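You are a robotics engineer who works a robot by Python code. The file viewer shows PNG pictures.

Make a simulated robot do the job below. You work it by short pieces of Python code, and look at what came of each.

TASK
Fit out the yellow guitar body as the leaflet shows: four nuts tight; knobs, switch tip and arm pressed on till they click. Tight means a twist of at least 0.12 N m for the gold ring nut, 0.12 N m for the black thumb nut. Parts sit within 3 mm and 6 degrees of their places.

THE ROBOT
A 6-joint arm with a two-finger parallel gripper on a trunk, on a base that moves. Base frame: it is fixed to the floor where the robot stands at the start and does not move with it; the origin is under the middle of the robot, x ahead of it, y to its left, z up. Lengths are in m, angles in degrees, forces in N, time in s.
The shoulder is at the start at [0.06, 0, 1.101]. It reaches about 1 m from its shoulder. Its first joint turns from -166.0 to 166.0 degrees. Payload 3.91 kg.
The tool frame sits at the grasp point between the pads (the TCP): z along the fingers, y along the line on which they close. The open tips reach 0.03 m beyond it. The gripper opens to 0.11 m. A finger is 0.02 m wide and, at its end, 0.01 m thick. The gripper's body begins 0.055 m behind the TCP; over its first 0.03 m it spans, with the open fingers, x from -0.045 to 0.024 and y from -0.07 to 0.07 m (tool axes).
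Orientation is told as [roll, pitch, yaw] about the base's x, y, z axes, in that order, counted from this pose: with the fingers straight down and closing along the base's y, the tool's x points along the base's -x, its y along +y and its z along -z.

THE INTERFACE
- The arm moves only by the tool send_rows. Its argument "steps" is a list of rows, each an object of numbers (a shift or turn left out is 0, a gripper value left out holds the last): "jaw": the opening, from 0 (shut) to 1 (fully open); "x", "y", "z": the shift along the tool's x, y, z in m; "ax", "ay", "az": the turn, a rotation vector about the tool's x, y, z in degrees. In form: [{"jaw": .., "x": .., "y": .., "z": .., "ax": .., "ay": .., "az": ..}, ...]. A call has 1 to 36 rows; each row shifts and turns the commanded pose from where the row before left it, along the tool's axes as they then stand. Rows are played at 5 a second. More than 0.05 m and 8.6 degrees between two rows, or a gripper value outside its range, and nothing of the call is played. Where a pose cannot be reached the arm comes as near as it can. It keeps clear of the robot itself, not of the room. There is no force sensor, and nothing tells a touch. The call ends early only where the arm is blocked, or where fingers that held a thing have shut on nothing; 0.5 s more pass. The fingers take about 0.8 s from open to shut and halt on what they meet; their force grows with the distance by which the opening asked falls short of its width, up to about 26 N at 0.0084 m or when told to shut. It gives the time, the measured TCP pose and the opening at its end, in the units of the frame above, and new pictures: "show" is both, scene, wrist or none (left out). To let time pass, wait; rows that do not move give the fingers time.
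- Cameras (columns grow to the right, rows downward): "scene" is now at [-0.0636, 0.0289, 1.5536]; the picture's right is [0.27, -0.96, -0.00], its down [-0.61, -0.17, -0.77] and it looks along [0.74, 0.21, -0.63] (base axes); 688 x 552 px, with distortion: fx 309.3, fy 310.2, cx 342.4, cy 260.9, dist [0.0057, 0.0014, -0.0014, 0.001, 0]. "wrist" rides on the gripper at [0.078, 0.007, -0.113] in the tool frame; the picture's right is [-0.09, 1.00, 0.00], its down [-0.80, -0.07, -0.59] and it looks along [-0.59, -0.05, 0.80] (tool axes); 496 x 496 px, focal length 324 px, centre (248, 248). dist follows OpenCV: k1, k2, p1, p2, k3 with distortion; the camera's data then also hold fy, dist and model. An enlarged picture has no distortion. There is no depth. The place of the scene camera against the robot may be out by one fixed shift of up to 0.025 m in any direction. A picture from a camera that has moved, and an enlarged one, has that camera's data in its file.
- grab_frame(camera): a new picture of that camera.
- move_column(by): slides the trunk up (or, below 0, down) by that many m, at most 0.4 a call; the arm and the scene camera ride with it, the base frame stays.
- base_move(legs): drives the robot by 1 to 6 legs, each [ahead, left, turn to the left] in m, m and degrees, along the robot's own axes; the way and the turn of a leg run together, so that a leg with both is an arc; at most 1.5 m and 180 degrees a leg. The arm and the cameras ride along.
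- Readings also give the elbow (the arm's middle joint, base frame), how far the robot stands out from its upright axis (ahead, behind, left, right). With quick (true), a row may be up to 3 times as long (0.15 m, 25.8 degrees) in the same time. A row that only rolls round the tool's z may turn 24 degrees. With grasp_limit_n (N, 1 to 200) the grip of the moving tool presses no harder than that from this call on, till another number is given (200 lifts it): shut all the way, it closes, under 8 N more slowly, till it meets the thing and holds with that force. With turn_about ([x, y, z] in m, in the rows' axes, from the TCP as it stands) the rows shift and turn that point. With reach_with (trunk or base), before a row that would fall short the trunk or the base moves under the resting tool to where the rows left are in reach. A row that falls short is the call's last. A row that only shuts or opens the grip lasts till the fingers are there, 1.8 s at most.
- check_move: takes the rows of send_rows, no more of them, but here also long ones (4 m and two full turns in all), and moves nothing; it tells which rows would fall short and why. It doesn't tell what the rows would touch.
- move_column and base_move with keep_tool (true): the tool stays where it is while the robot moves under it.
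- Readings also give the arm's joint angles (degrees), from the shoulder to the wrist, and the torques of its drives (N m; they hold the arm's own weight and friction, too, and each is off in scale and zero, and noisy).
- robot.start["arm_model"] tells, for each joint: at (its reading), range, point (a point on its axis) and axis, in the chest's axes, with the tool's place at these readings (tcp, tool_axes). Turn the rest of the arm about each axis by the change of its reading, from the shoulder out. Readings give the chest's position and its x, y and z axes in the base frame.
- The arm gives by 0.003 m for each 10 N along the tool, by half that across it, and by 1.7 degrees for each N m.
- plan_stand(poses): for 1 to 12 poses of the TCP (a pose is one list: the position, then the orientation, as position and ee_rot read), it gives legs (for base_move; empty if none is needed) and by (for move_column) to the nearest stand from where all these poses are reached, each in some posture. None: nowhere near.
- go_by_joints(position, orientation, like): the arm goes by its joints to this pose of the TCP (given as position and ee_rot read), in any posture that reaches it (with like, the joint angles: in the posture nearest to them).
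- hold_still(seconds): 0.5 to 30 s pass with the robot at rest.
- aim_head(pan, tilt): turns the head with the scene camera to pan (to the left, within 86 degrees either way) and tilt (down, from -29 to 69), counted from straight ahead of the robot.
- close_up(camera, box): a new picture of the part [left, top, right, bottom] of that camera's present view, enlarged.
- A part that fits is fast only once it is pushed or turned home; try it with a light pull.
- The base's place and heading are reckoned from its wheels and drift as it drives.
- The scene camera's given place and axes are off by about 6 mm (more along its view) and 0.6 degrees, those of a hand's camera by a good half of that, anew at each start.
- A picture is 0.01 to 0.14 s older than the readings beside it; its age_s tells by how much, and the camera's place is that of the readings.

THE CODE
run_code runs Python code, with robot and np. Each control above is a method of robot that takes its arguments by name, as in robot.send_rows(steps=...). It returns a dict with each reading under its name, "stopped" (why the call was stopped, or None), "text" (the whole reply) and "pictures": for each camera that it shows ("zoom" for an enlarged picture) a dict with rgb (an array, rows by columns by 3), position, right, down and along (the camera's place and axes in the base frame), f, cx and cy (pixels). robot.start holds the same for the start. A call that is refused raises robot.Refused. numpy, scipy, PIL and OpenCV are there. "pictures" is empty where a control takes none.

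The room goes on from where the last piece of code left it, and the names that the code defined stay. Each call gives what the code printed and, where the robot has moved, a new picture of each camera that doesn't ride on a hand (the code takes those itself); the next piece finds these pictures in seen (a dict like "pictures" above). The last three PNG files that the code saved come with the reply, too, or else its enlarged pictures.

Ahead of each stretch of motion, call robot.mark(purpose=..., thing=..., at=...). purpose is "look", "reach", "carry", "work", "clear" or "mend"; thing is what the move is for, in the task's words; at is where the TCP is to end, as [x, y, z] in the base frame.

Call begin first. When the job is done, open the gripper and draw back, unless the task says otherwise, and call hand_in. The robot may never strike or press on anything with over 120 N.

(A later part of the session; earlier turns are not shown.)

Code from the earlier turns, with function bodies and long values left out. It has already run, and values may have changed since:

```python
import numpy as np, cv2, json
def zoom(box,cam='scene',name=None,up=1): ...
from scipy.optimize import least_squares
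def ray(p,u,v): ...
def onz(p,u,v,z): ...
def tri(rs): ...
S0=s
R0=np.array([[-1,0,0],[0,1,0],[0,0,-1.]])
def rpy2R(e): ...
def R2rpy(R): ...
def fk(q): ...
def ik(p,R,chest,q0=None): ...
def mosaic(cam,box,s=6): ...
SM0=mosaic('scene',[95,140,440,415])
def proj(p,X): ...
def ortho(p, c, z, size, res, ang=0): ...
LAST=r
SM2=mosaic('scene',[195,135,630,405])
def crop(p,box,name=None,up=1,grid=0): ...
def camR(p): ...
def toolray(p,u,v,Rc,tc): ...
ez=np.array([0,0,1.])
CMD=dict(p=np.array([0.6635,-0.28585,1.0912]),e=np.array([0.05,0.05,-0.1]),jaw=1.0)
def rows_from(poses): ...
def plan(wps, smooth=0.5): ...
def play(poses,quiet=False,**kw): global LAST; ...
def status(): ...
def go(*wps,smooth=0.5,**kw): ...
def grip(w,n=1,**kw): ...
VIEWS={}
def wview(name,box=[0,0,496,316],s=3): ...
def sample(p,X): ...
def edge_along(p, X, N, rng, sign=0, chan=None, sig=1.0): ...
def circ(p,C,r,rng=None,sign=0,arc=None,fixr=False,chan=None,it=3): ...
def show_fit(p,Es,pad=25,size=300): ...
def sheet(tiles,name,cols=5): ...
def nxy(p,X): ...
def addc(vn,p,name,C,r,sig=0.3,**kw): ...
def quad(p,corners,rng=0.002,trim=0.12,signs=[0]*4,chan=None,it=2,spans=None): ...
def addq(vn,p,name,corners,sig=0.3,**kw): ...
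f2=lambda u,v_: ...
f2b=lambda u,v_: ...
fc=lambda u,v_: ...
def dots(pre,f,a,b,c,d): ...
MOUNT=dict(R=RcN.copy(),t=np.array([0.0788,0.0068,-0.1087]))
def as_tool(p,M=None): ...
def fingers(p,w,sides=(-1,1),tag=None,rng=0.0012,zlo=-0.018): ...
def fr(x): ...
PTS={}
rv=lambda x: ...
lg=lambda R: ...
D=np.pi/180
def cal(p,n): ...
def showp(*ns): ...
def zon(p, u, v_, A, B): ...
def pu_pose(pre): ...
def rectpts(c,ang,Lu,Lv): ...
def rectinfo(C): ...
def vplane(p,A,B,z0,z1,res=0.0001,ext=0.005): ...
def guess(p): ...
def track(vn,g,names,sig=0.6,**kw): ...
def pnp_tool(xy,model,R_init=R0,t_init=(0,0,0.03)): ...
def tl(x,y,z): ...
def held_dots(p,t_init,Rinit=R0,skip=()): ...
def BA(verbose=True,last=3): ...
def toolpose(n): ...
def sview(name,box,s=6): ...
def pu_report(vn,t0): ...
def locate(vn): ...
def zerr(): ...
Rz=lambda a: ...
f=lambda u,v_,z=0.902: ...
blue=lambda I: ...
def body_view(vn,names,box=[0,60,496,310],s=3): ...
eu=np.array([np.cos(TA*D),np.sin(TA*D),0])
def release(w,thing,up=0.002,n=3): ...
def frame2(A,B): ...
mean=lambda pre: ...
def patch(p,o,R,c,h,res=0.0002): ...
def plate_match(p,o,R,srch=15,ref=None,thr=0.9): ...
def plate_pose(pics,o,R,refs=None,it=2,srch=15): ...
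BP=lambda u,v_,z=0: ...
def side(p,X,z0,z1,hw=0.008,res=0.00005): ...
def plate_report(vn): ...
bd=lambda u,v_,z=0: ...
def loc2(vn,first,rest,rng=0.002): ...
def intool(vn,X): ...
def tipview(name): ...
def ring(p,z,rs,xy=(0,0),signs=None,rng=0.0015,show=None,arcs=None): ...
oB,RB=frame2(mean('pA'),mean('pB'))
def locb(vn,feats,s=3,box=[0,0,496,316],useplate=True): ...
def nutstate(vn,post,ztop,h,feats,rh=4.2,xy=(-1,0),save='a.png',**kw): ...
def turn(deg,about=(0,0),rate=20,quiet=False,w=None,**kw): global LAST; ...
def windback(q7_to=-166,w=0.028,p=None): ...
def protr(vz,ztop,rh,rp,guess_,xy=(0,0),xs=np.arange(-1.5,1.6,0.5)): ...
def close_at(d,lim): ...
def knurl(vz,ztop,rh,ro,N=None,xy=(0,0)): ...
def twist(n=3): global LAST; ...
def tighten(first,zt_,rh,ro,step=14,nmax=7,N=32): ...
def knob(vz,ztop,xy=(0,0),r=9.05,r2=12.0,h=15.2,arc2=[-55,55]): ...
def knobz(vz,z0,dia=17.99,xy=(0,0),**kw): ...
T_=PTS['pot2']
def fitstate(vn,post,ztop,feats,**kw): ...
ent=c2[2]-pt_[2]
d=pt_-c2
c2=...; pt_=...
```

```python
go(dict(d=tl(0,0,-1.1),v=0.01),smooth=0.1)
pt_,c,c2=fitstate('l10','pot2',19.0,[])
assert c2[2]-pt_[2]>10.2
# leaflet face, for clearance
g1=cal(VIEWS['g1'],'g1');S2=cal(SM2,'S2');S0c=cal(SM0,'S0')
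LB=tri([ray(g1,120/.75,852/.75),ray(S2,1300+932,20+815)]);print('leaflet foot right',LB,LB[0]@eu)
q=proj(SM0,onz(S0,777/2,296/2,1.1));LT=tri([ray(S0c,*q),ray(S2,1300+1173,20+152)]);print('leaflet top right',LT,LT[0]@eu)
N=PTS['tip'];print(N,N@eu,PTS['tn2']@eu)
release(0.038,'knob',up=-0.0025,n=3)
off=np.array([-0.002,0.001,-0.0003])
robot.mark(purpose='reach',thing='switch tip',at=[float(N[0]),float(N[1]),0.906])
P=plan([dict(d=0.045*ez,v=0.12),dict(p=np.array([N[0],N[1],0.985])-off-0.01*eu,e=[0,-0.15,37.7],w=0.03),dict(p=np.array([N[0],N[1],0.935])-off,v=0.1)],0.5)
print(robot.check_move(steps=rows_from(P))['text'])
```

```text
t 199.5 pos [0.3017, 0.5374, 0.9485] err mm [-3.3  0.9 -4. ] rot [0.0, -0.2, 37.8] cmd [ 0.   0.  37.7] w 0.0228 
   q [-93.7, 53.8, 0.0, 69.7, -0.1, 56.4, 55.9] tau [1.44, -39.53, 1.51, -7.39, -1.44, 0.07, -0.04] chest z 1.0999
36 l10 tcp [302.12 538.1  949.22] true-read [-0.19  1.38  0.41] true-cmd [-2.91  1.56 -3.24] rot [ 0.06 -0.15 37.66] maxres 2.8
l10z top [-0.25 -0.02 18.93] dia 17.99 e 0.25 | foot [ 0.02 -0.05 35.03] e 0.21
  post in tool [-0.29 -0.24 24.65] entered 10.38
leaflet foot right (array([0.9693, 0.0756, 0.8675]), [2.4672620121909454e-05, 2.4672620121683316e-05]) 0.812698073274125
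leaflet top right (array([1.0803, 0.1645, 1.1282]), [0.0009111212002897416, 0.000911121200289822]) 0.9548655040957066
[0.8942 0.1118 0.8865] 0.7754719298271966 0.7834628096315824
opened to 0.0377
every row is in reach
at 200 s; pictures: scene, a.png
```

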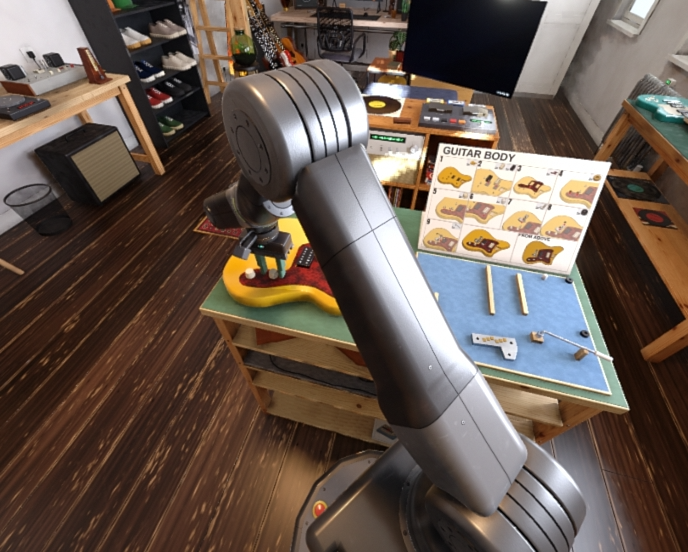

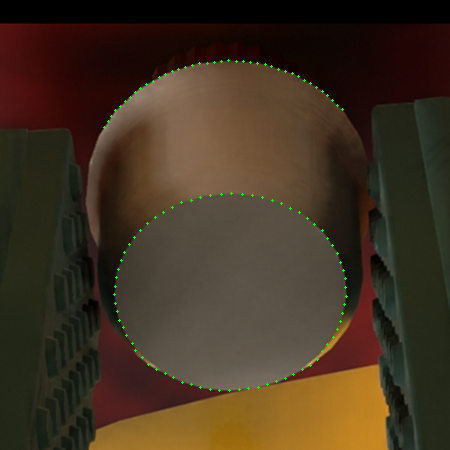

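```python
play(P)
v=wview('t1',s=3); crop(v,[0,0,1488,948],'a.png',0.75);g=guess(v)
vz=wview('t1z',[209,150,292,233],6);crop(vz,[0,0,498,498],'b.png',1.5)
z=zoom([235,225,350,317],name='c.png',up=1.3)
```

```text
t 206.1 pos [0.8963, 0.1137, 0.936] err mm [0.1 2.9 0.7] rot [-0.2, -0.1, 37.8] cmd [ 0.   -0.15 37.7 ] w 0.0314 
   q [-21.4, 60.0, 0.0, 59.0, -0.3, 60.9, -16.3] tau [0.74, -39.21, 1.2, -6.64, -0.97, -0.14, 0.04] chest z 1.0998
at 206 s; pictures: scene, a.png, b.png, c.png
```

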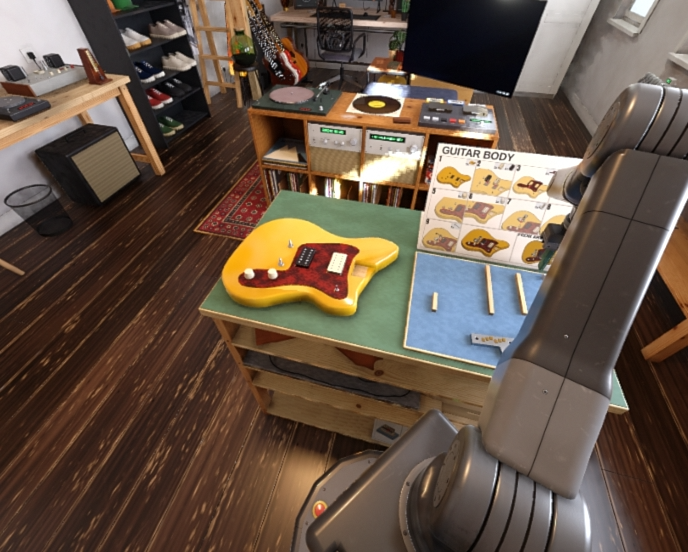

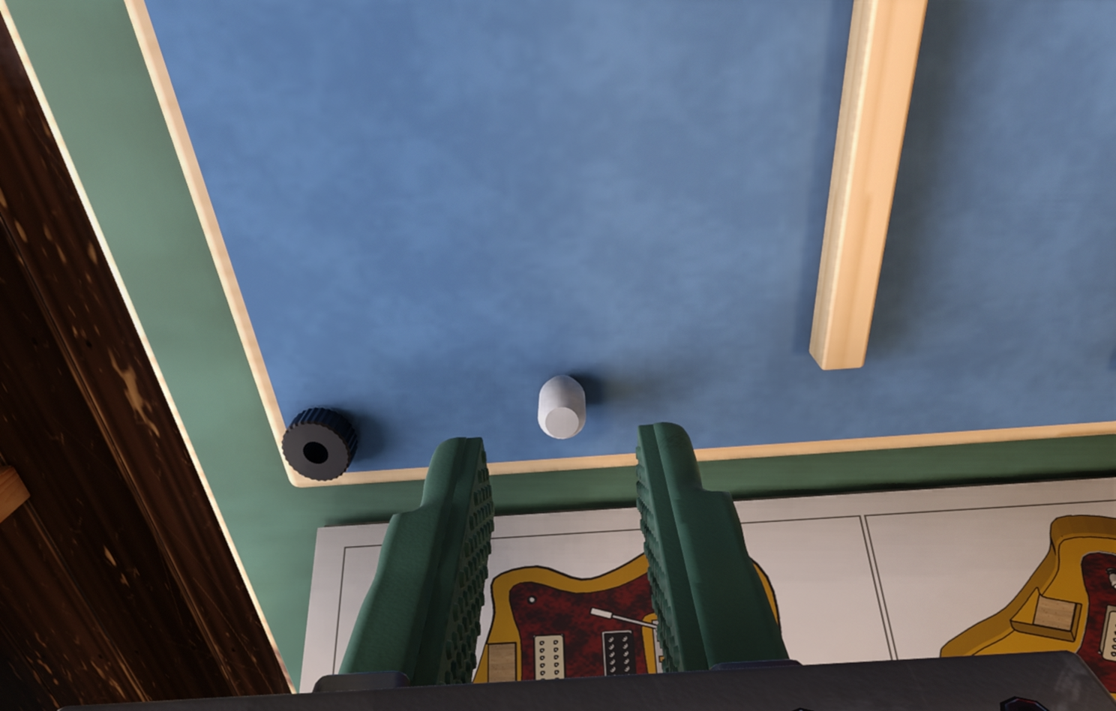

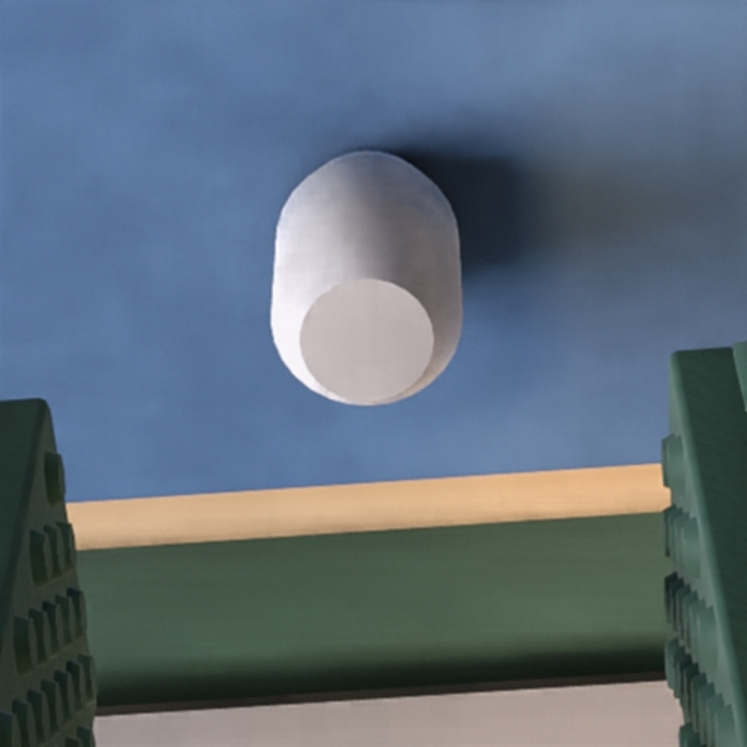

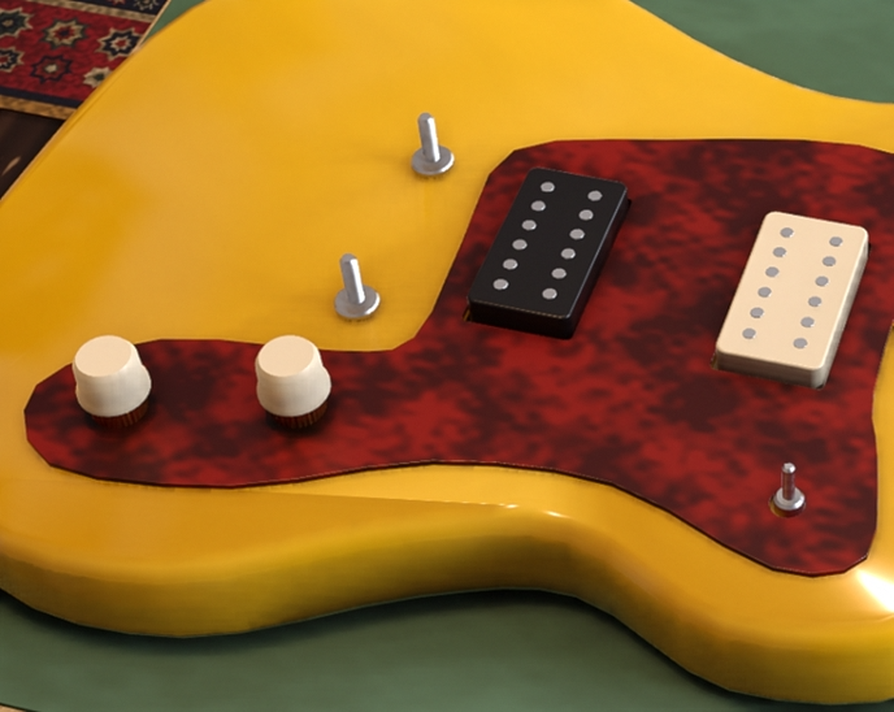

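```python
track('t1',g,['tip','tn2'],sig=0.4,rng=0.0012);g=locate('t1');tt=intool('t1',PTS['tip']);print(tt)
TIPK=dict(r=4.0,r2=4.6,h=18.0,arc2=[-40,40])
c,c2,T=knob('t1z',tt[2],tt[:2],**TIPK)
go(dict(d=tl(tt[0],tt[1],12),v=0.04),dict(d=tl(0,0,tt[2]-16.7-12),w=0.022,v=0.05),smooth=0.4)
v=wview('t2',[0,150,330,316],3);g=guess(v);track('t2',g,['tn2'],sig=0.4,rng=0.002);g=locate('t2');track('t2',g,['tip'],sig=0.4,rng=0.0007);g=locate('t2');tt=intool('t2',PTS['tip']);print(tt)
tipview('t2z');c,c2,T2=knob('t2z',tt[2],tt[:2],**TIPK);T+=T2;sheet(T,'a.png')
```

```text
shift mm [0.81 0.51 0.  ] spread [0.07 0.11 0.  ]
t1 tcp [895.67 113.33 935.61] true-read [-0.6   0.24 -0.22] true-cmd [-0.54  2.54  0.31] rot [-0.27 -0.03 37.81] maxres 1.3
[ 2.1305 -0.0879 49.1278]
t1z top [ 2.18 -0.05 49.13] dia 8.017 e 0.12 | foot [ 2.1   0.02 67.13] e 0.09
t 207.6 pos [0.8934, 0.1127, 0.9009] err mm [-1.2  3.3 -2. ] rot [-0.1, -0.2, 37.8] cmd [ 0.   -0.15 37.7 ] w 0.0226 
   q [-21.3, 62.6, 0.0, 59.8, -0.2, 57.3, -16.4] tau [0.86, -39.52, 1.14, -6.28, -0.84, -0.17, -0.07] chest z 1.0998
shift mm [-1.66  0.42  0.  ] spread [0. 0. 0.]
t2 tcp [894.03 112.34 902.08] true-read [ 0.29 -0.36  0.25] true-cmd [-0.54  2.93 -0.79] rot [-0.14 -0.11 37.82] maxres 0.7
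shift mm [0.04 0.   0.  ] spread [0. 0. 0.]
t2 tcp [893.99 112.34 902.11] true-read [ 0.24 -0.36  0.27] true-cmd [-0.58  2.92 -0.76] rot [-0.15 -0.11 37.82] maxres 0.7
[ 0.1989 -0.5275 15.6225]
t2z top [ 0.13 -0.5  15.62] dia 8.01 e 0.17 | foot [ 0.05 -0.45 33.62] e 0.09
at 208 s; pictures: scene, a.png
```

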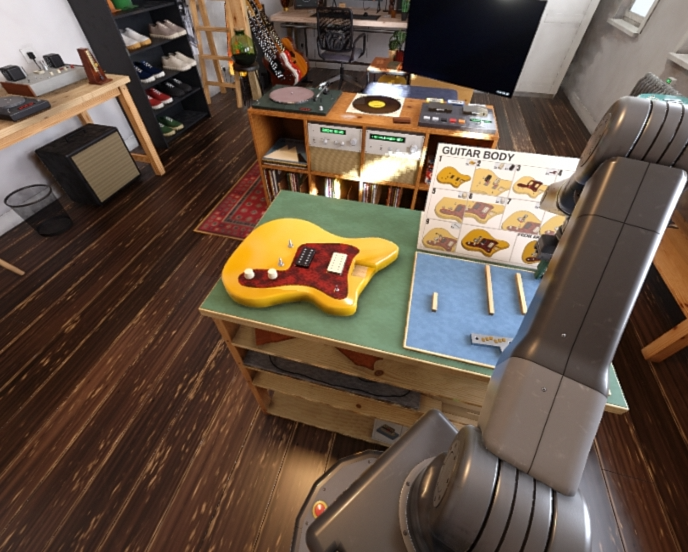

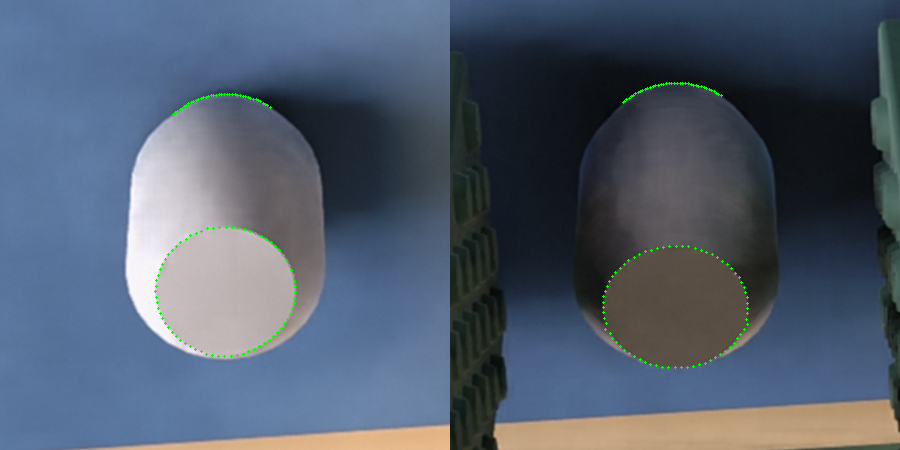

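```python
grip(0,grasp_limit_n=200)
v=wview('t3',[0,150,165,315],3);g=guess(v);track('t3',g,['tn2'],sig=0.4,rng=0.002);g=locate('t3');print(intool('t3',PTS['tip']))
tipview('t3z');c,c2,T=knobz('t3z',15.7,dia=8.012,**TIPK)
assert 0.008<LAST['grip_width']<0.014 and abs(c2[0]-c[0])<0.8
T_=PTS['sw'];off=np.array([-0.0023,0.0012,-0.0003])
robot.mark(purpose='carry',thing='switch tip',at=[float(T_[0]),float(T_[1]),0.945])
go(dict(d=0.075*ez-0.01*eu,v=0.12),dict(p=np.array([T_[0],T_[1],0.985])-off,e=[0,0,37.7]),dict(p=T_+0.0385*ez-off,v=0.05),smooth=0.5)
pt_,c,c2=fitstate('t4','sw',15.7,['C0','C6','K0'],dia=8.012,**TIPK);crop(VIEWS['t4'],[0,0,1488,948],'b.png',0.6)
z=zoom([300,250,380,314],name='c.png')
```

```text
t 208.4 pos [0.892, 0.1141, 0.902] err mm [-2.6  4.7 -0.9] rot [-0.1, -0.1, 37.8] cmd [ 0.   -0.15 37.7 ] w 0.0107 
   q [-21.4, 62.6, 0.0, 59.9, -0.3, 57.4, -16.3] tau [0.94, -39.55, 1.3, -7.14, -0.9, -0.11, -0.09] chest z 1.0998
shift mm [-1.78  1.16  0.  ] spread [0. 0. 0.]
t3 tcp [892.76 113.05 903.09] true-read [ 0.23 -0.81  0.22] true-cmd [-1.81  3.64  0.22] rot [-0.2  -0.09 37.77] maxres 1.6
[-0.3394 -1.8289 16.6115]
t3z top [ 0.05 -0.1  15.71] dia 8.012 e 0.19 | foot [-0.03  0.01 33.71] e 0.07
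t 213.7 pos [0.4077, 0.4047, 0.9605] err mm [-2.8  1.  -0.9] rot [-0.2, 0.2, 37.9] cmd [ 0.   0.  37.7] w 0.0107 
   q [-81.7, 42.3, 0.0, 91.9, 0.0, 45.8, 43.8] tau [0.43, -28.07, 1.01, -5.34, -0.68, -0.22, -0.15] chest z 1.1011
41 t4 tcp [407.95 404.77 960.78] true-read [-0.13  0.01 -0.13] true-cmd [-2.53  1.03 -0.6 ] rot [-0.08  0.07 37.72] maxres 1.6
    C0 seen at [-0.26 -0.73] r 2.08 e 1.18
    C6 seen at [-0.06  0.92] r 2.76 e 0.62
    K0 seen at [-0.06  0.52] r 2.48 e 0.17
t4z top [ 0.13 -0.07 15.45] dia 8.013 e 0.19 | foot [ 0.07  0.04 33.45] e 0.3
  post in tool [-0.33  0.04 38.2 ] entered -4.75
at 214 s; pictures: scene, a.png, b.png, c.png
```

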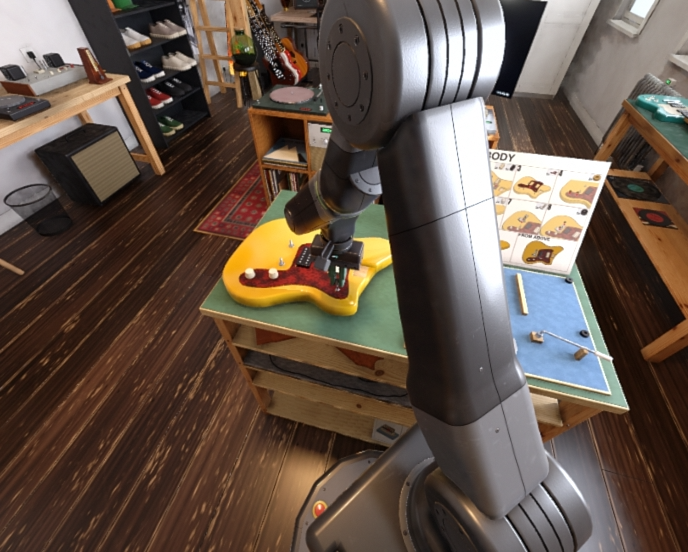

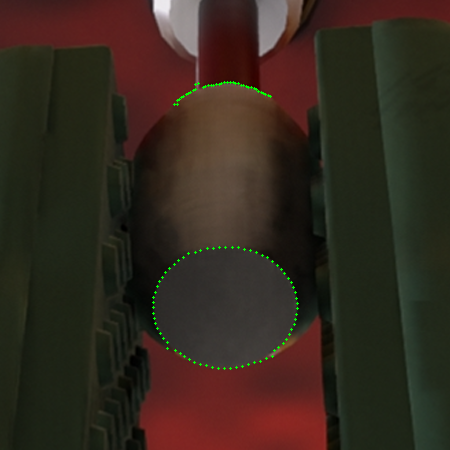

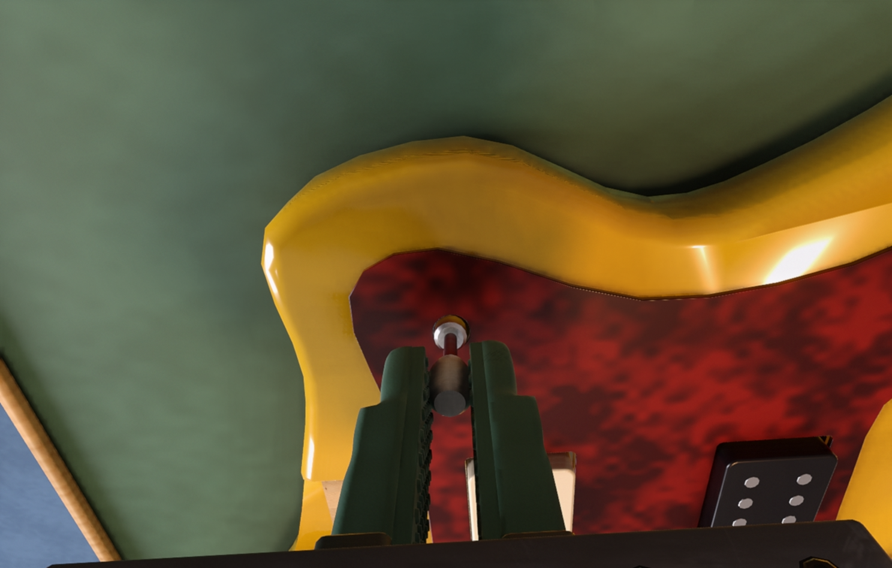

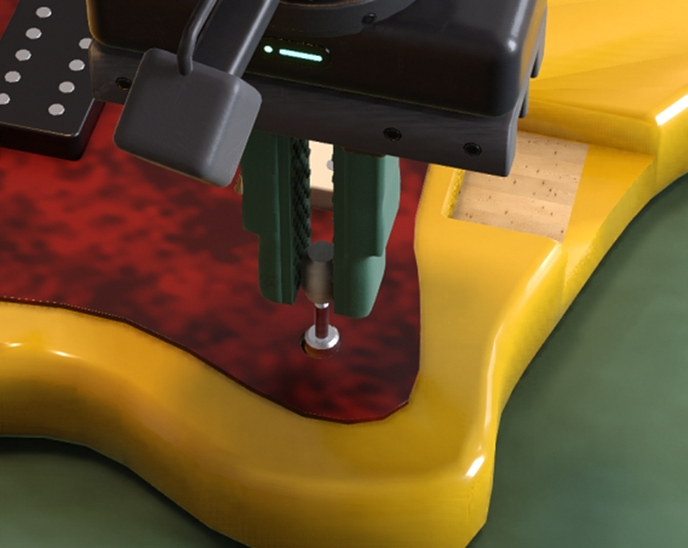

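```python
g=cal(VIEWS['t4'],'t4');C2,r2,e,E=circ(g,BP(-86,-66,6),0.004,rng=0.0004,arc=[37.7+70,37.7+290]);print(RB.T@(C2-oB)*1000,r2,e);sheet(show_fit(g,[E],size=400),'b.png')
d=pt_-c2
go(dict(d=tl(d[0]*.6,d[1]*.6,d[2]-1.0),v=0.008),smooth=0.2)
pt_,c,c2=fitstate('t5','sw',15.7,[],dia=8.012,**TIPK)
```

```text
[-86.1827 -65.8974   6.    ] 0.00393419045244527 0.21553327779984544
t 214.7 pos [0.4089, 0.4043, 0.9571] err mm [-1.8  0.4 -0.5] rot [-0.2, 0.1, 37.9] cmd [ 0.   0.  37.7] w 0.0107 
   q [-81.6, 42.7, 0.0, 92.0, 0.0, 45.4, 43.8] tau [0.78, -28.44, 1.52, -5.02, -0.77, -0.19, -0.05] chest z 1.1011
41 t5 tcp [408.6  404.64 957.24] true-read [-0.17  0.45  0.02] true-cmd [-2.08  0.76 -0.38] rot [-0.08  0.06 37.74] maxres 2.7
t5z top [ 0.2  -0.07 15.35] dia 8.012 e 0.14 | foot [ 0.12  0.03 33.35] e 0.15
  post in tool [ 0.11  0.53 34.66] entered -1.31
at 215 s; pictures: scene, b.png, a.png
```

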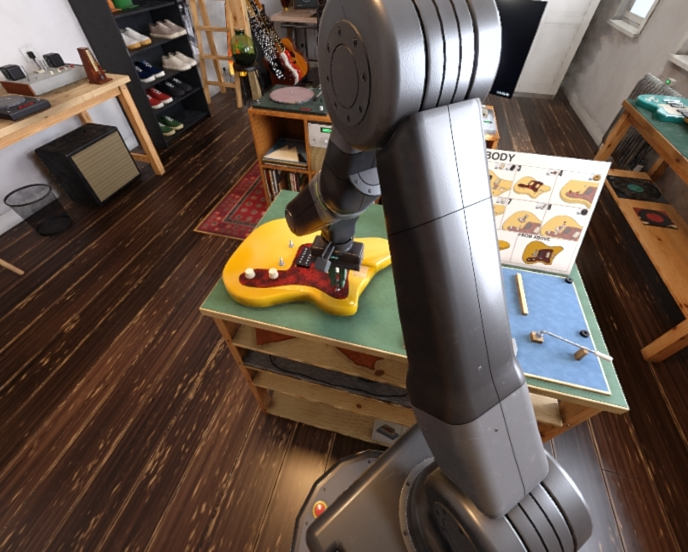

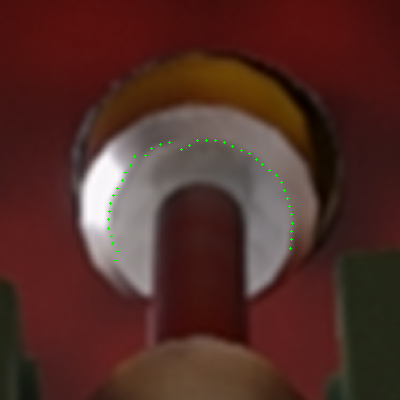

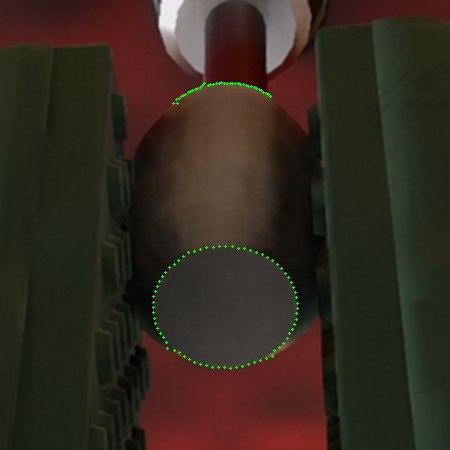

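```python
PTS['sw']=BP(-86.15,-65.9,21)
go(dict(d=tl(0.1,0.45,0.3),v=0.004),dict(d=tl(0,0,3.7),v=0.01),smooth=0.2)
pt_,c,c2=fitstate('t6','sw',15.7,[],dia=8.012,**TIPK)
```

```text
t 215.7 pos [0.4077, 0.4046, 0.9521] err mm [-2.6  0.4 -1.5] rot [-0.2, 0.2, 37.9] cmd [ 0.   0.  37.7] w 0.0107 
   q [-81.7, 43.1, 0.0, 91.9, 0.1, 45.1, 43.7] tau [1.47, -27.17, 1.81, -4.85, -0.96, -0.38, -0.12] chest z 1.1011
37 t6 tcp [408.1  405.07 953.7 ] true-read [-0.26  0.44  0.99] true-cmd [-2.22  0.88  0.08] rot [-0.06  0.13 37.77] maxres 2.0
t6z top [ 0.21 -0.07 15.33] dia 8.012 e 0.14 | foot [ 0.12  0.04 33.33] e 0.36
  post in tool [ 0.09 -0.02 31.12] entered 2.2
at 216 s; pictures: scene, a.png
```

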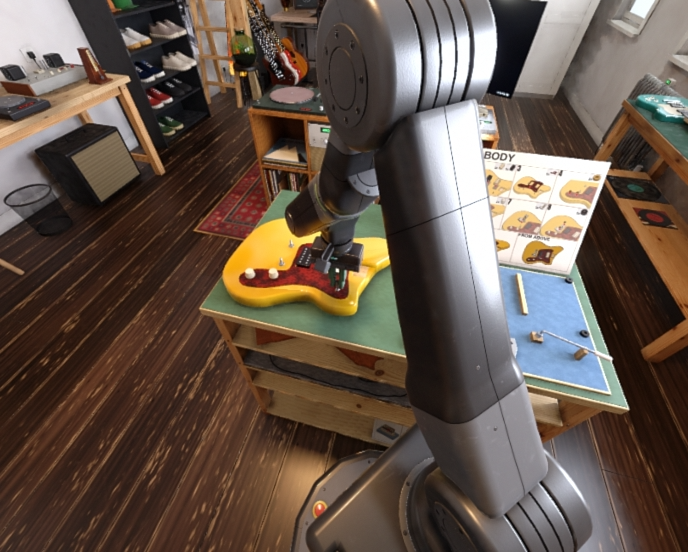

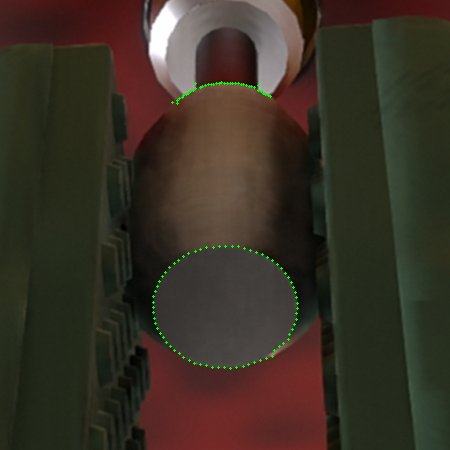

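```python
robot.mark(purpose='work',thing='switch tip',at=[float(T_[0]),float(T_[1]),0.945])
go(dict(d=tl(0,0,11.5),v=0.014),smooth=0.2)
pt_,c,c2=fitstate('t7','sw',15.5,[],dia=8.012,**TIPK);Rt,pt=toolpose('t7')
if pt[2]-CMD['p'][2]<0.0052:
    go(dict(p=np.r_[CMD['p'][:2],pt[2]-0.006],v=0.014),smooth=0.2)
    pt_,c,c2=fitstate('t8','sw',15.5,[],dia=8.012,**TIPK);Rt,pt=toolpose('t8')
z=zoom([300,250,380,314],name='c.png')
```

```text
t 217.0 pos [0.4084, 0.4049, 0.9457] err mm [-1.9  0.7  3.6] rot [-0.2, 0.2, 37.9] cmd [ 0.   0.  37.7] w 0.0107 
   q [-81.7, 44.2, 0.0, 91.9, 0.1, 43.9, 43.7] tau [0.99, -22.39, 1.14, -4.83, -0.78, -0.68, -0.04] chest z 1.1
30 t7 tcp [408.   405.07 944.96] true-read [-0.67  0.54 -0.35] true-cmd [-2.32  0.89  2.84] rot [-0.08  0.14 37.76] maxres 1.8
t7z top [ 0.22 -0.07 15.31] dia 8.012 e 0.16 | foot [ 0.08  0.15 33.31] e 0.56
  post in tool [ 0.03 -0.08 22.39] entered 10.92
t 217.8 pos [0.4084, 0.405, 0.9454] err mm [-1.9  0.8  6.4] rot [-0.3, 0.2, 37.9] cmd [ 0.   0.  37.7] w 0.0107 
   q [-81.8, 44.3, 0.0, 91.8, -0.1, 44.0, 43.9] tau [0.18, -16.73, 1.17, -3.96, -0.07, -0.94, -0.08] chest z 1.1017
30 t8 tcp [407.99 405.16 944.65] true-read [ 0.2   0.27 -0.2 ] true-cmd [-2.33  0.97  5.69] rot [-0.17  0.14 37.79] maxres 2.1
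t8z top [ 0.23 -0.07 15.29] dia 8.011 e 0.16 | foot [ 1.23  0.05 33.29] e 0.64
  post in tool [ 0.08 -0.12 22.08] entered 11.2
at 218 s; pictures: scene, a.png, c.png
```

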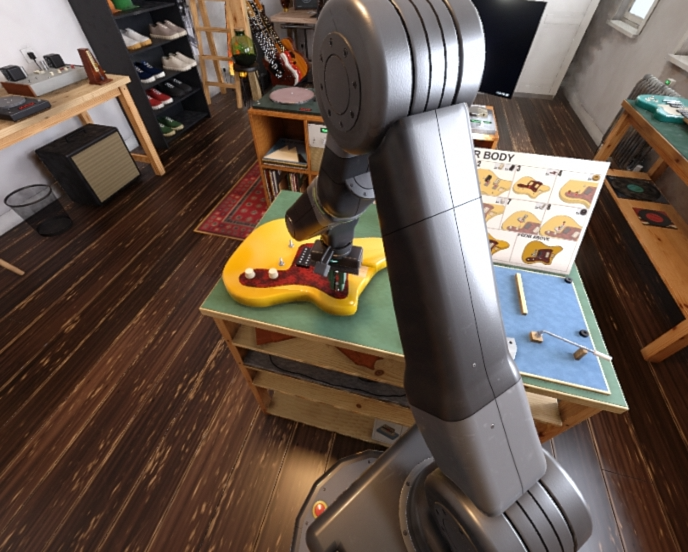

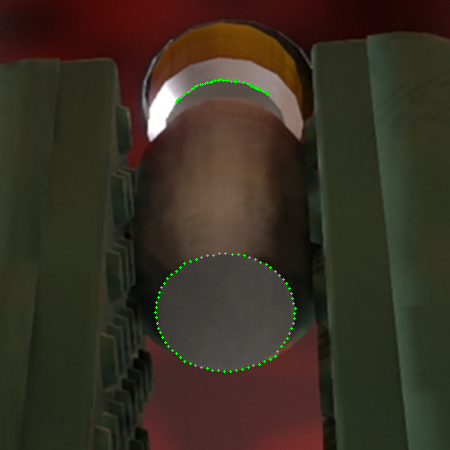

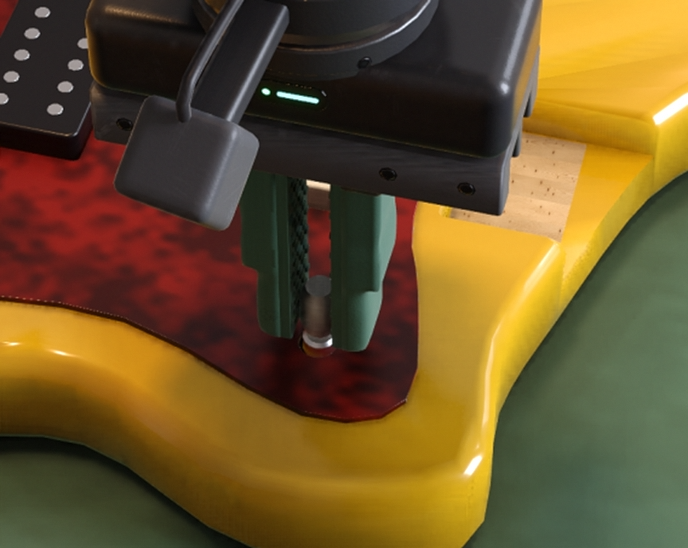

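```python
go(dict(p=np.r_[CMD['p'][:2],pt[2]+0.0022],v=0.02),smooth=0.3)
pt_,c,c2=fitstate('t9','sw',15.5,[],dia=8.012,**TIPK)
```

```text
t 218.8 pos [0.4084, 0.405, 0.9458] err mm [-1.9  0.8 -1.1] rot [-0.1, 0.3, 37.8] cmd [ 0.   0.  37.7] w 0.0107 
   q [-81.7, 44.1, 0.0, 92.0, 0.0, 44.1, 43.8] tau [-0.2, -33.1, 1.67, -7.24, -0.95, -0.56, -0.01] chest z 1.1
30 t9 tcp [408.02 405.12 944.87] true-read [-0.56  0.04 -0.89] true-cmd [-2.3   0.93 -1.98] rot [-0.1   0.22 37.74] maxres 1.8
t9z top [ 0.23 -0.05 15.27] dia 8.012 e 0.15 | foot [ 0.1   0.19 33.27] e 0.46
  post in tool [ 0.04 -0.1  22.3 ] entered 10.97
at 219 s; pictures: scene, a.png
```

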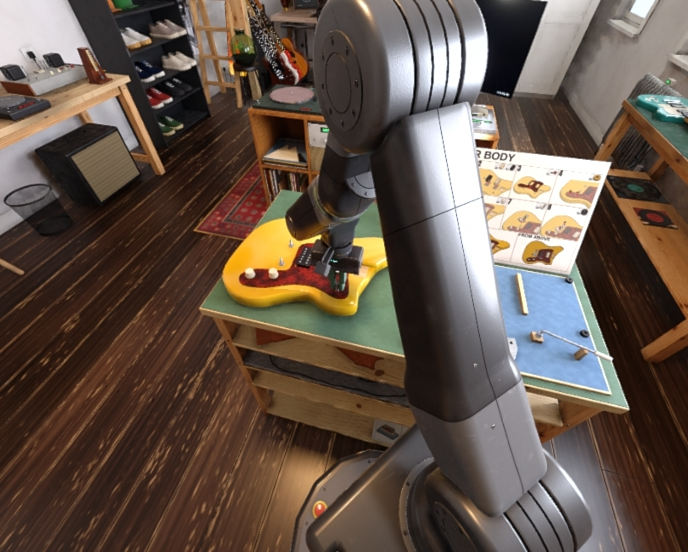

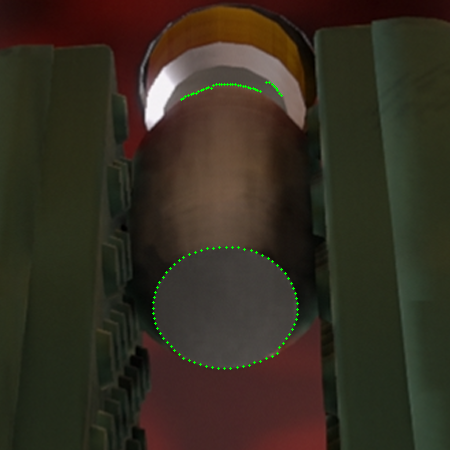

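```python
release(0.026,'switch tip',up=-0.0018,n=3)
d=PTS['b1']-PTS['b2'];yb=np.degrees(np.arctan2(d[1],d[0]));N=PTS['b2']+d/np.linalg.norm(d)*0.036;print(N,yb,np.linalg.norm(d))
off=np.array([-0.0015,0.0012,-0.0003])
robot.mark(purpose='reach',thing='bridge',at=[float(N[0]),float(N[1]),0.902])
P=plan([dict(d=0.045*ez,v=0.12),dict(p=np.array([N[0],N[1],0.975])-off,e=[0,-0.1,yb-8],w=0.04,om=42),dict(p=np.array([N[0],N[1],0.935])-off,yaw=yb,v=0.1)],0.5)
print(robot.check_move(steps=rows_from(P))['text']);play(P)
v=wview('r1',s=3); crop(v,[0,0,1488,948],'a.png',0.75);g=guess(v)
z=zoom([235,225,365,329],name='c.png',up=1.3)
```

```text
opened to 0.0264
[0.6159 0.0829 0.8786] 133.46942497264644 0.07403012578513536
every row is in reach
t 223.9 pos [0.6161, 0.0832, 0.9347] err mm [-1.3  1.5 -0.6] rot [0.4, 0.0, 133.7] cmd [  0.    -0.1  133.47] w 0.0391 
   q [-32.7, 37.1, 0.0, 111.7, 0.0, 31.4, -101.0] tau [0.17, -22.05, 1.15, -3.59, -0.65, -0.19, -0.04] chest z 1.1011
at 224 s; pictures: scene, a.png, c.png
```

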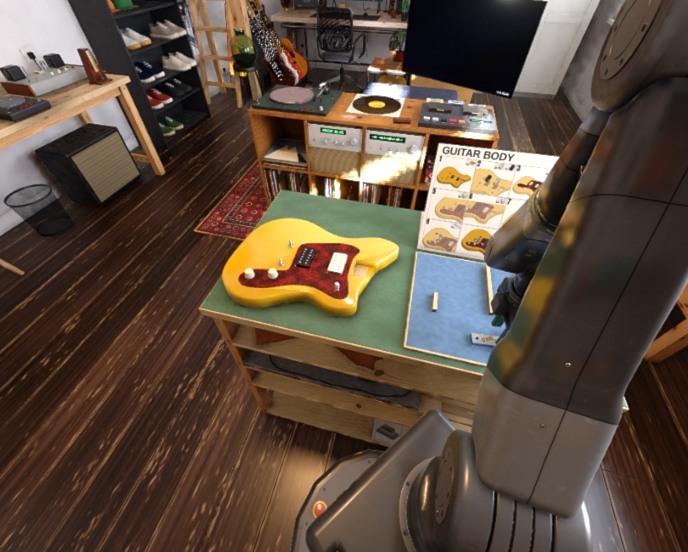

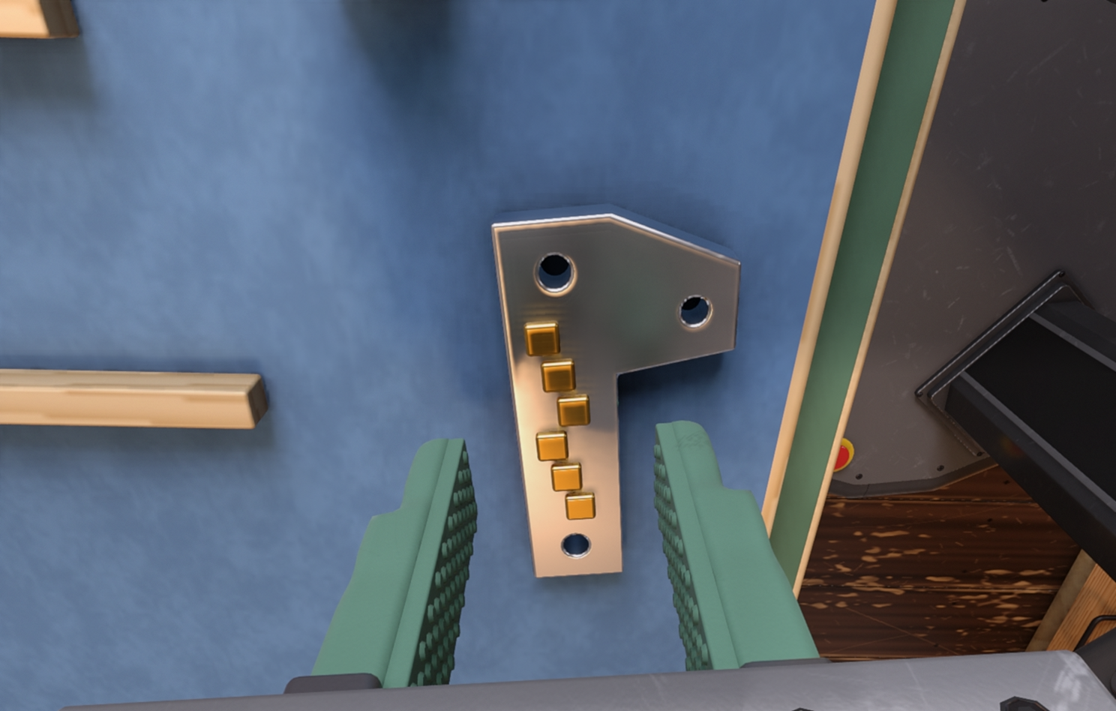

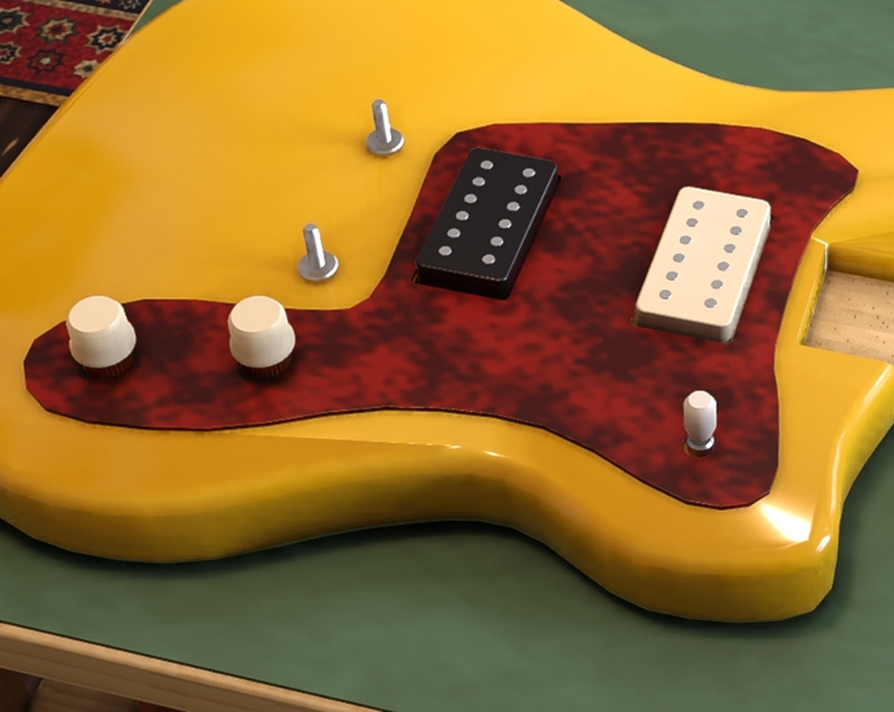

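```python
track('r1',g,['b1','b2','b3'],sig=0.8,rng=0.0012,sign=1);g=locate('r1')
for n in('b1','b2','b3'):print(n,intool('r1',PTS[n]))
print('wing corner',intool('r1',onz(g,617/.75,376/.75,PTS['b1'][2])),intool('r1',onz(g,735/.75,350/.75,PTS['b1'][2])))
tt=intool('r1',N);print(tt)
go(dict(d=tl(tt[0]-1,tt[1],12),yaw=CMD['e'][2]-0.2,v=0.04),dict(d=tl(0,0,tt[2]-23-12),v=0.05),smooth=0.4)
v=wview('r2',[185,100,350,300],6);crop(v,[0,0,990,1200],'a.png',0.8);g=guess(v)
track('r2',g,['b1','b2','b3'],sig=1.2,rng=0.0012,sign=1);g=locate('r2')
for n in('b1','b2','b3'):print(n,intool('r2',PTS[n]))
```

```text
shift mm [-1.16  0.04  0.  ] spread [0.17 0.1  0.  ]
r1 tcp [617.35  82.96 935.11] true-read [ 1.58 -0.24 -0.36] true-cmd [-0.02  1.25 -0.19] rot [  0.33  -0.05 133.69] maxres 3.2
b1 [-38.9668   0.6415  56.532 ]
b2 [35.0628  0.9246 56.4544]
b3 [24.0109 31.8133 56.6387]
wing corner [ 9.7073 13.8861 56.5666] [13.8368 41.7864 56.7225]
[-0.9369  0.7869 56.4921]
t 225.4 pos [0.6137, 0.0854, 0.9017] err mm [-1.8  2.8 -0.1] rot [0.4, -0.1, 133.7] cmd [  0.    -0.1  133.27] w 0.0391 
   q [-33.0, 42.1, 0.0, 112.3, 0.0, 25.8, -100.8] tau [0.28, -24.1, 0.88, -2.79, -0.43, -0.15, -0.21] chest z 1.1011
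poor fit b1 1.714552136618245 0.004211564321102405
poor fit b2 0.9739612158002293 0.0032496751166642946
poor fit b3 1.8011281252266933 0.0037099667306772343
shift mm [-0.44  0.43  0.  ] spread [0.48 0.65 0.  ]
Traceback (most recent call last):
  File "code95", line 8, in <module>
    track('r2',g,['b1','b2','b3'],sig=1.2,rng=0.0012,sign=1);g=locate('r2')
                                                               ~~~~~~^^^^^^
  File "code30", line 9, in locate
    r=least_squares(F,np.r_[0,0,0,pr],x_scale=1e-3);Rt=Rr@rv(r.x[:3]);POSE[vn]=(Rt@MOUNT['R'],r.x[3:]+Rt@MOUNT['t'])
  File "code30", line 7, in F
    Rt=Rr@rv(x[:3]);c=((P-x[3:])@Rt-MOUNT['t'])@MOUNT['R'];e=((c[:,:2]/c[:,2:]-XY)/SG[:,None]).ravel()
                        ~^~~~~~
ValueError: operands could not be broadcast together with shapes (0,) (3,)
at 225 s; pictures: scene, a.png
```

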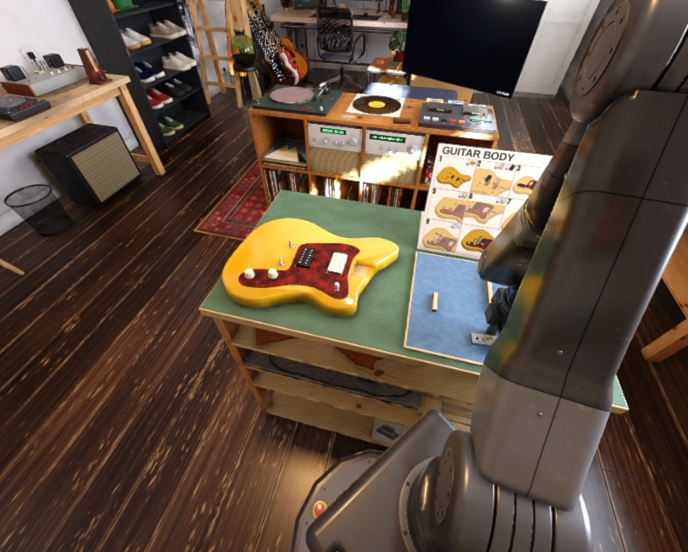

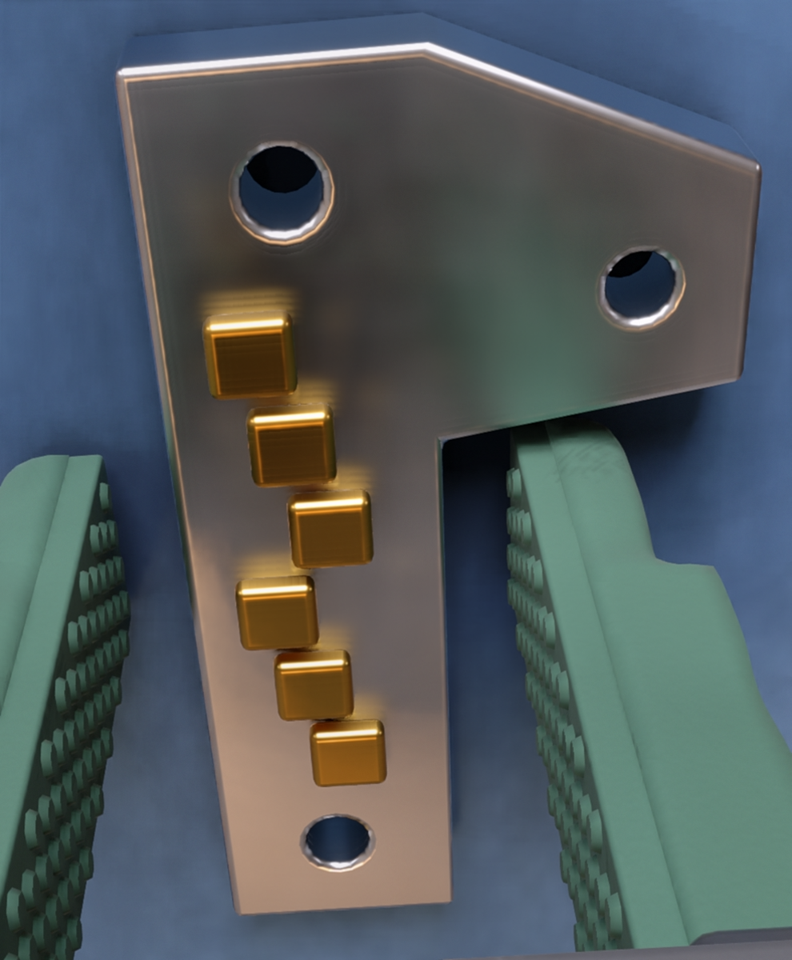

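```python
BRM=np.array([[0.074,0,0],[0,0,0],[0.011,0.031,0]])
v=VIEWS['r2'];px2n=lambda p,u,v_:np.array([(u-p['cx'])/p['f'],(v_-p['cy'])/p['f']])
def bridge_pose(p,pix,Rprior=R0,sig=0.3):
    xy=np.array([px2n(p,*q) for q in pix])
    def f(x):
        X=BRM@(Rprior@rv(x[:3])).T+x[3:];c=(X-MOUNT['t'])@MOUNT['R'];return np.r_[((c[:,:2]/c[:,2:]-xy)*1941).ravel(),x[:2]/D/sig]
    r=least_squares(f,np.r_[0,0,0,.036,0,.023],x_scale=1e-3);print('bridge rot',r.x[:3]/D,'b2 at',r.x[3:]*1000,'res',np.round(r.fun,1));return r.x[3:],Rprior@rv(r.x[:3])
ob,Rb=bridge_pose(v,np.array([(338,842),(282,192),(641,288)])/0.8)
q=as_tool(v);print('wing corner',onz(q,440/.8,438/.8,ob[2])*1000,'edges',onz(q,238/.8,912/.8,ob[2])*1000,onz(q,450/.8,901/.8,ob[2])*1000,onz(q,117/.8,70/.8,ob[2])*1000)
```

```text
bridge rot [-0.0753  0.0466 -0.1716] b2 at [36.5436  0.1902 22.7868] res [ 0.2  0.  -0.  -0.4 -0.1  0.4 -0.3  0.2]
wing corner [12.2715 12.9736 22.7868] edges [-47.3921 -12.5446  22.7868] [-47.5867  12.4062  22.7868] [ 47.5063 -12.3567  22.7868]
at 225 s; pictures: none, as the robot has not moved
```

```python
grip(0,grasp_limit_n=200)
assert 0.022<LAST['grip_width']<0.027
T_=BP(-37+36.5,104,24);off=np.array([-0.0025,0.0009,-0.0005])
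robot.mark(purpose='carry',thing='bridge',at=[float(T_[0]),float(T_[1]),0.9375])
go(dict(d=0.08*ez,v=0.1),dict(p=np.array([T_[0],T_[1],0.995])-off,e=[0,0,37.85],v=0.2),dict(p=T_+0.039*ez-off,v=0.05),smooth=0.6)
g=locb('r3',['sT1','sT2']);crop(g,[0,0,1488,948],'b.png',0.75)
v=wview('r3z',[185,100,350,300],6);crop(v,[0,0,990,1200],'a.png',0.8)
for n in('sT1','sT2'):print(n,intool('r3',PTS[n]))
z=zoom([240,215,330,287],name='c.png')
```

```text
t 226.4 pos [0.6139, 0.0851, 0.9014] err mm [-1.6  2.5 -0.4] rot [0.1, -0.1, 133.4] cmd [  0.    -0.1  133.27] w 0.0251 
   q [-32.9, 42.1, 0.0, 112.3, 0.2, 25.6, -100.7] tau [1.47, -25.64, 0.91, -2.86, -0.44, -0.17, -0.1] chest z 1.1011
t 232.6 pos [0.3717, 0.5915, 0.9632] err mm [-2.5  0.7 -1.9] rot [-0.3, 0.0, 38.3] cmd [ 0.    0.   37.85] w 0.0251 
   q [-87.3, 59.3, 0.0, 55.1, -0.1, 65.7, 49.0] tau [1.47, -40.04, 0.95, -7.51, -1.11, -0.03, -0.16] chest z 1.101
51 r3 tcp [371.83 591.51 963.72] true-read [-0.28  0.12  0.09] true-cmd [-2.39  0.71 -1.35] rot [-0.22 -0.   38.14] maxres 2.0
    sT1 seen at [ 0.33 -0.2 ] r 1.59 e 0.68
    sT2 seen at [-0.26 -0.05] r 2.53 e 0.65
sT1 [36.4352  0.5857 38.2847]
sT2 [-37.5262   0.0887  38.2845]
at 233 s; pictures: scene, b.png, a.png, c.png
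```

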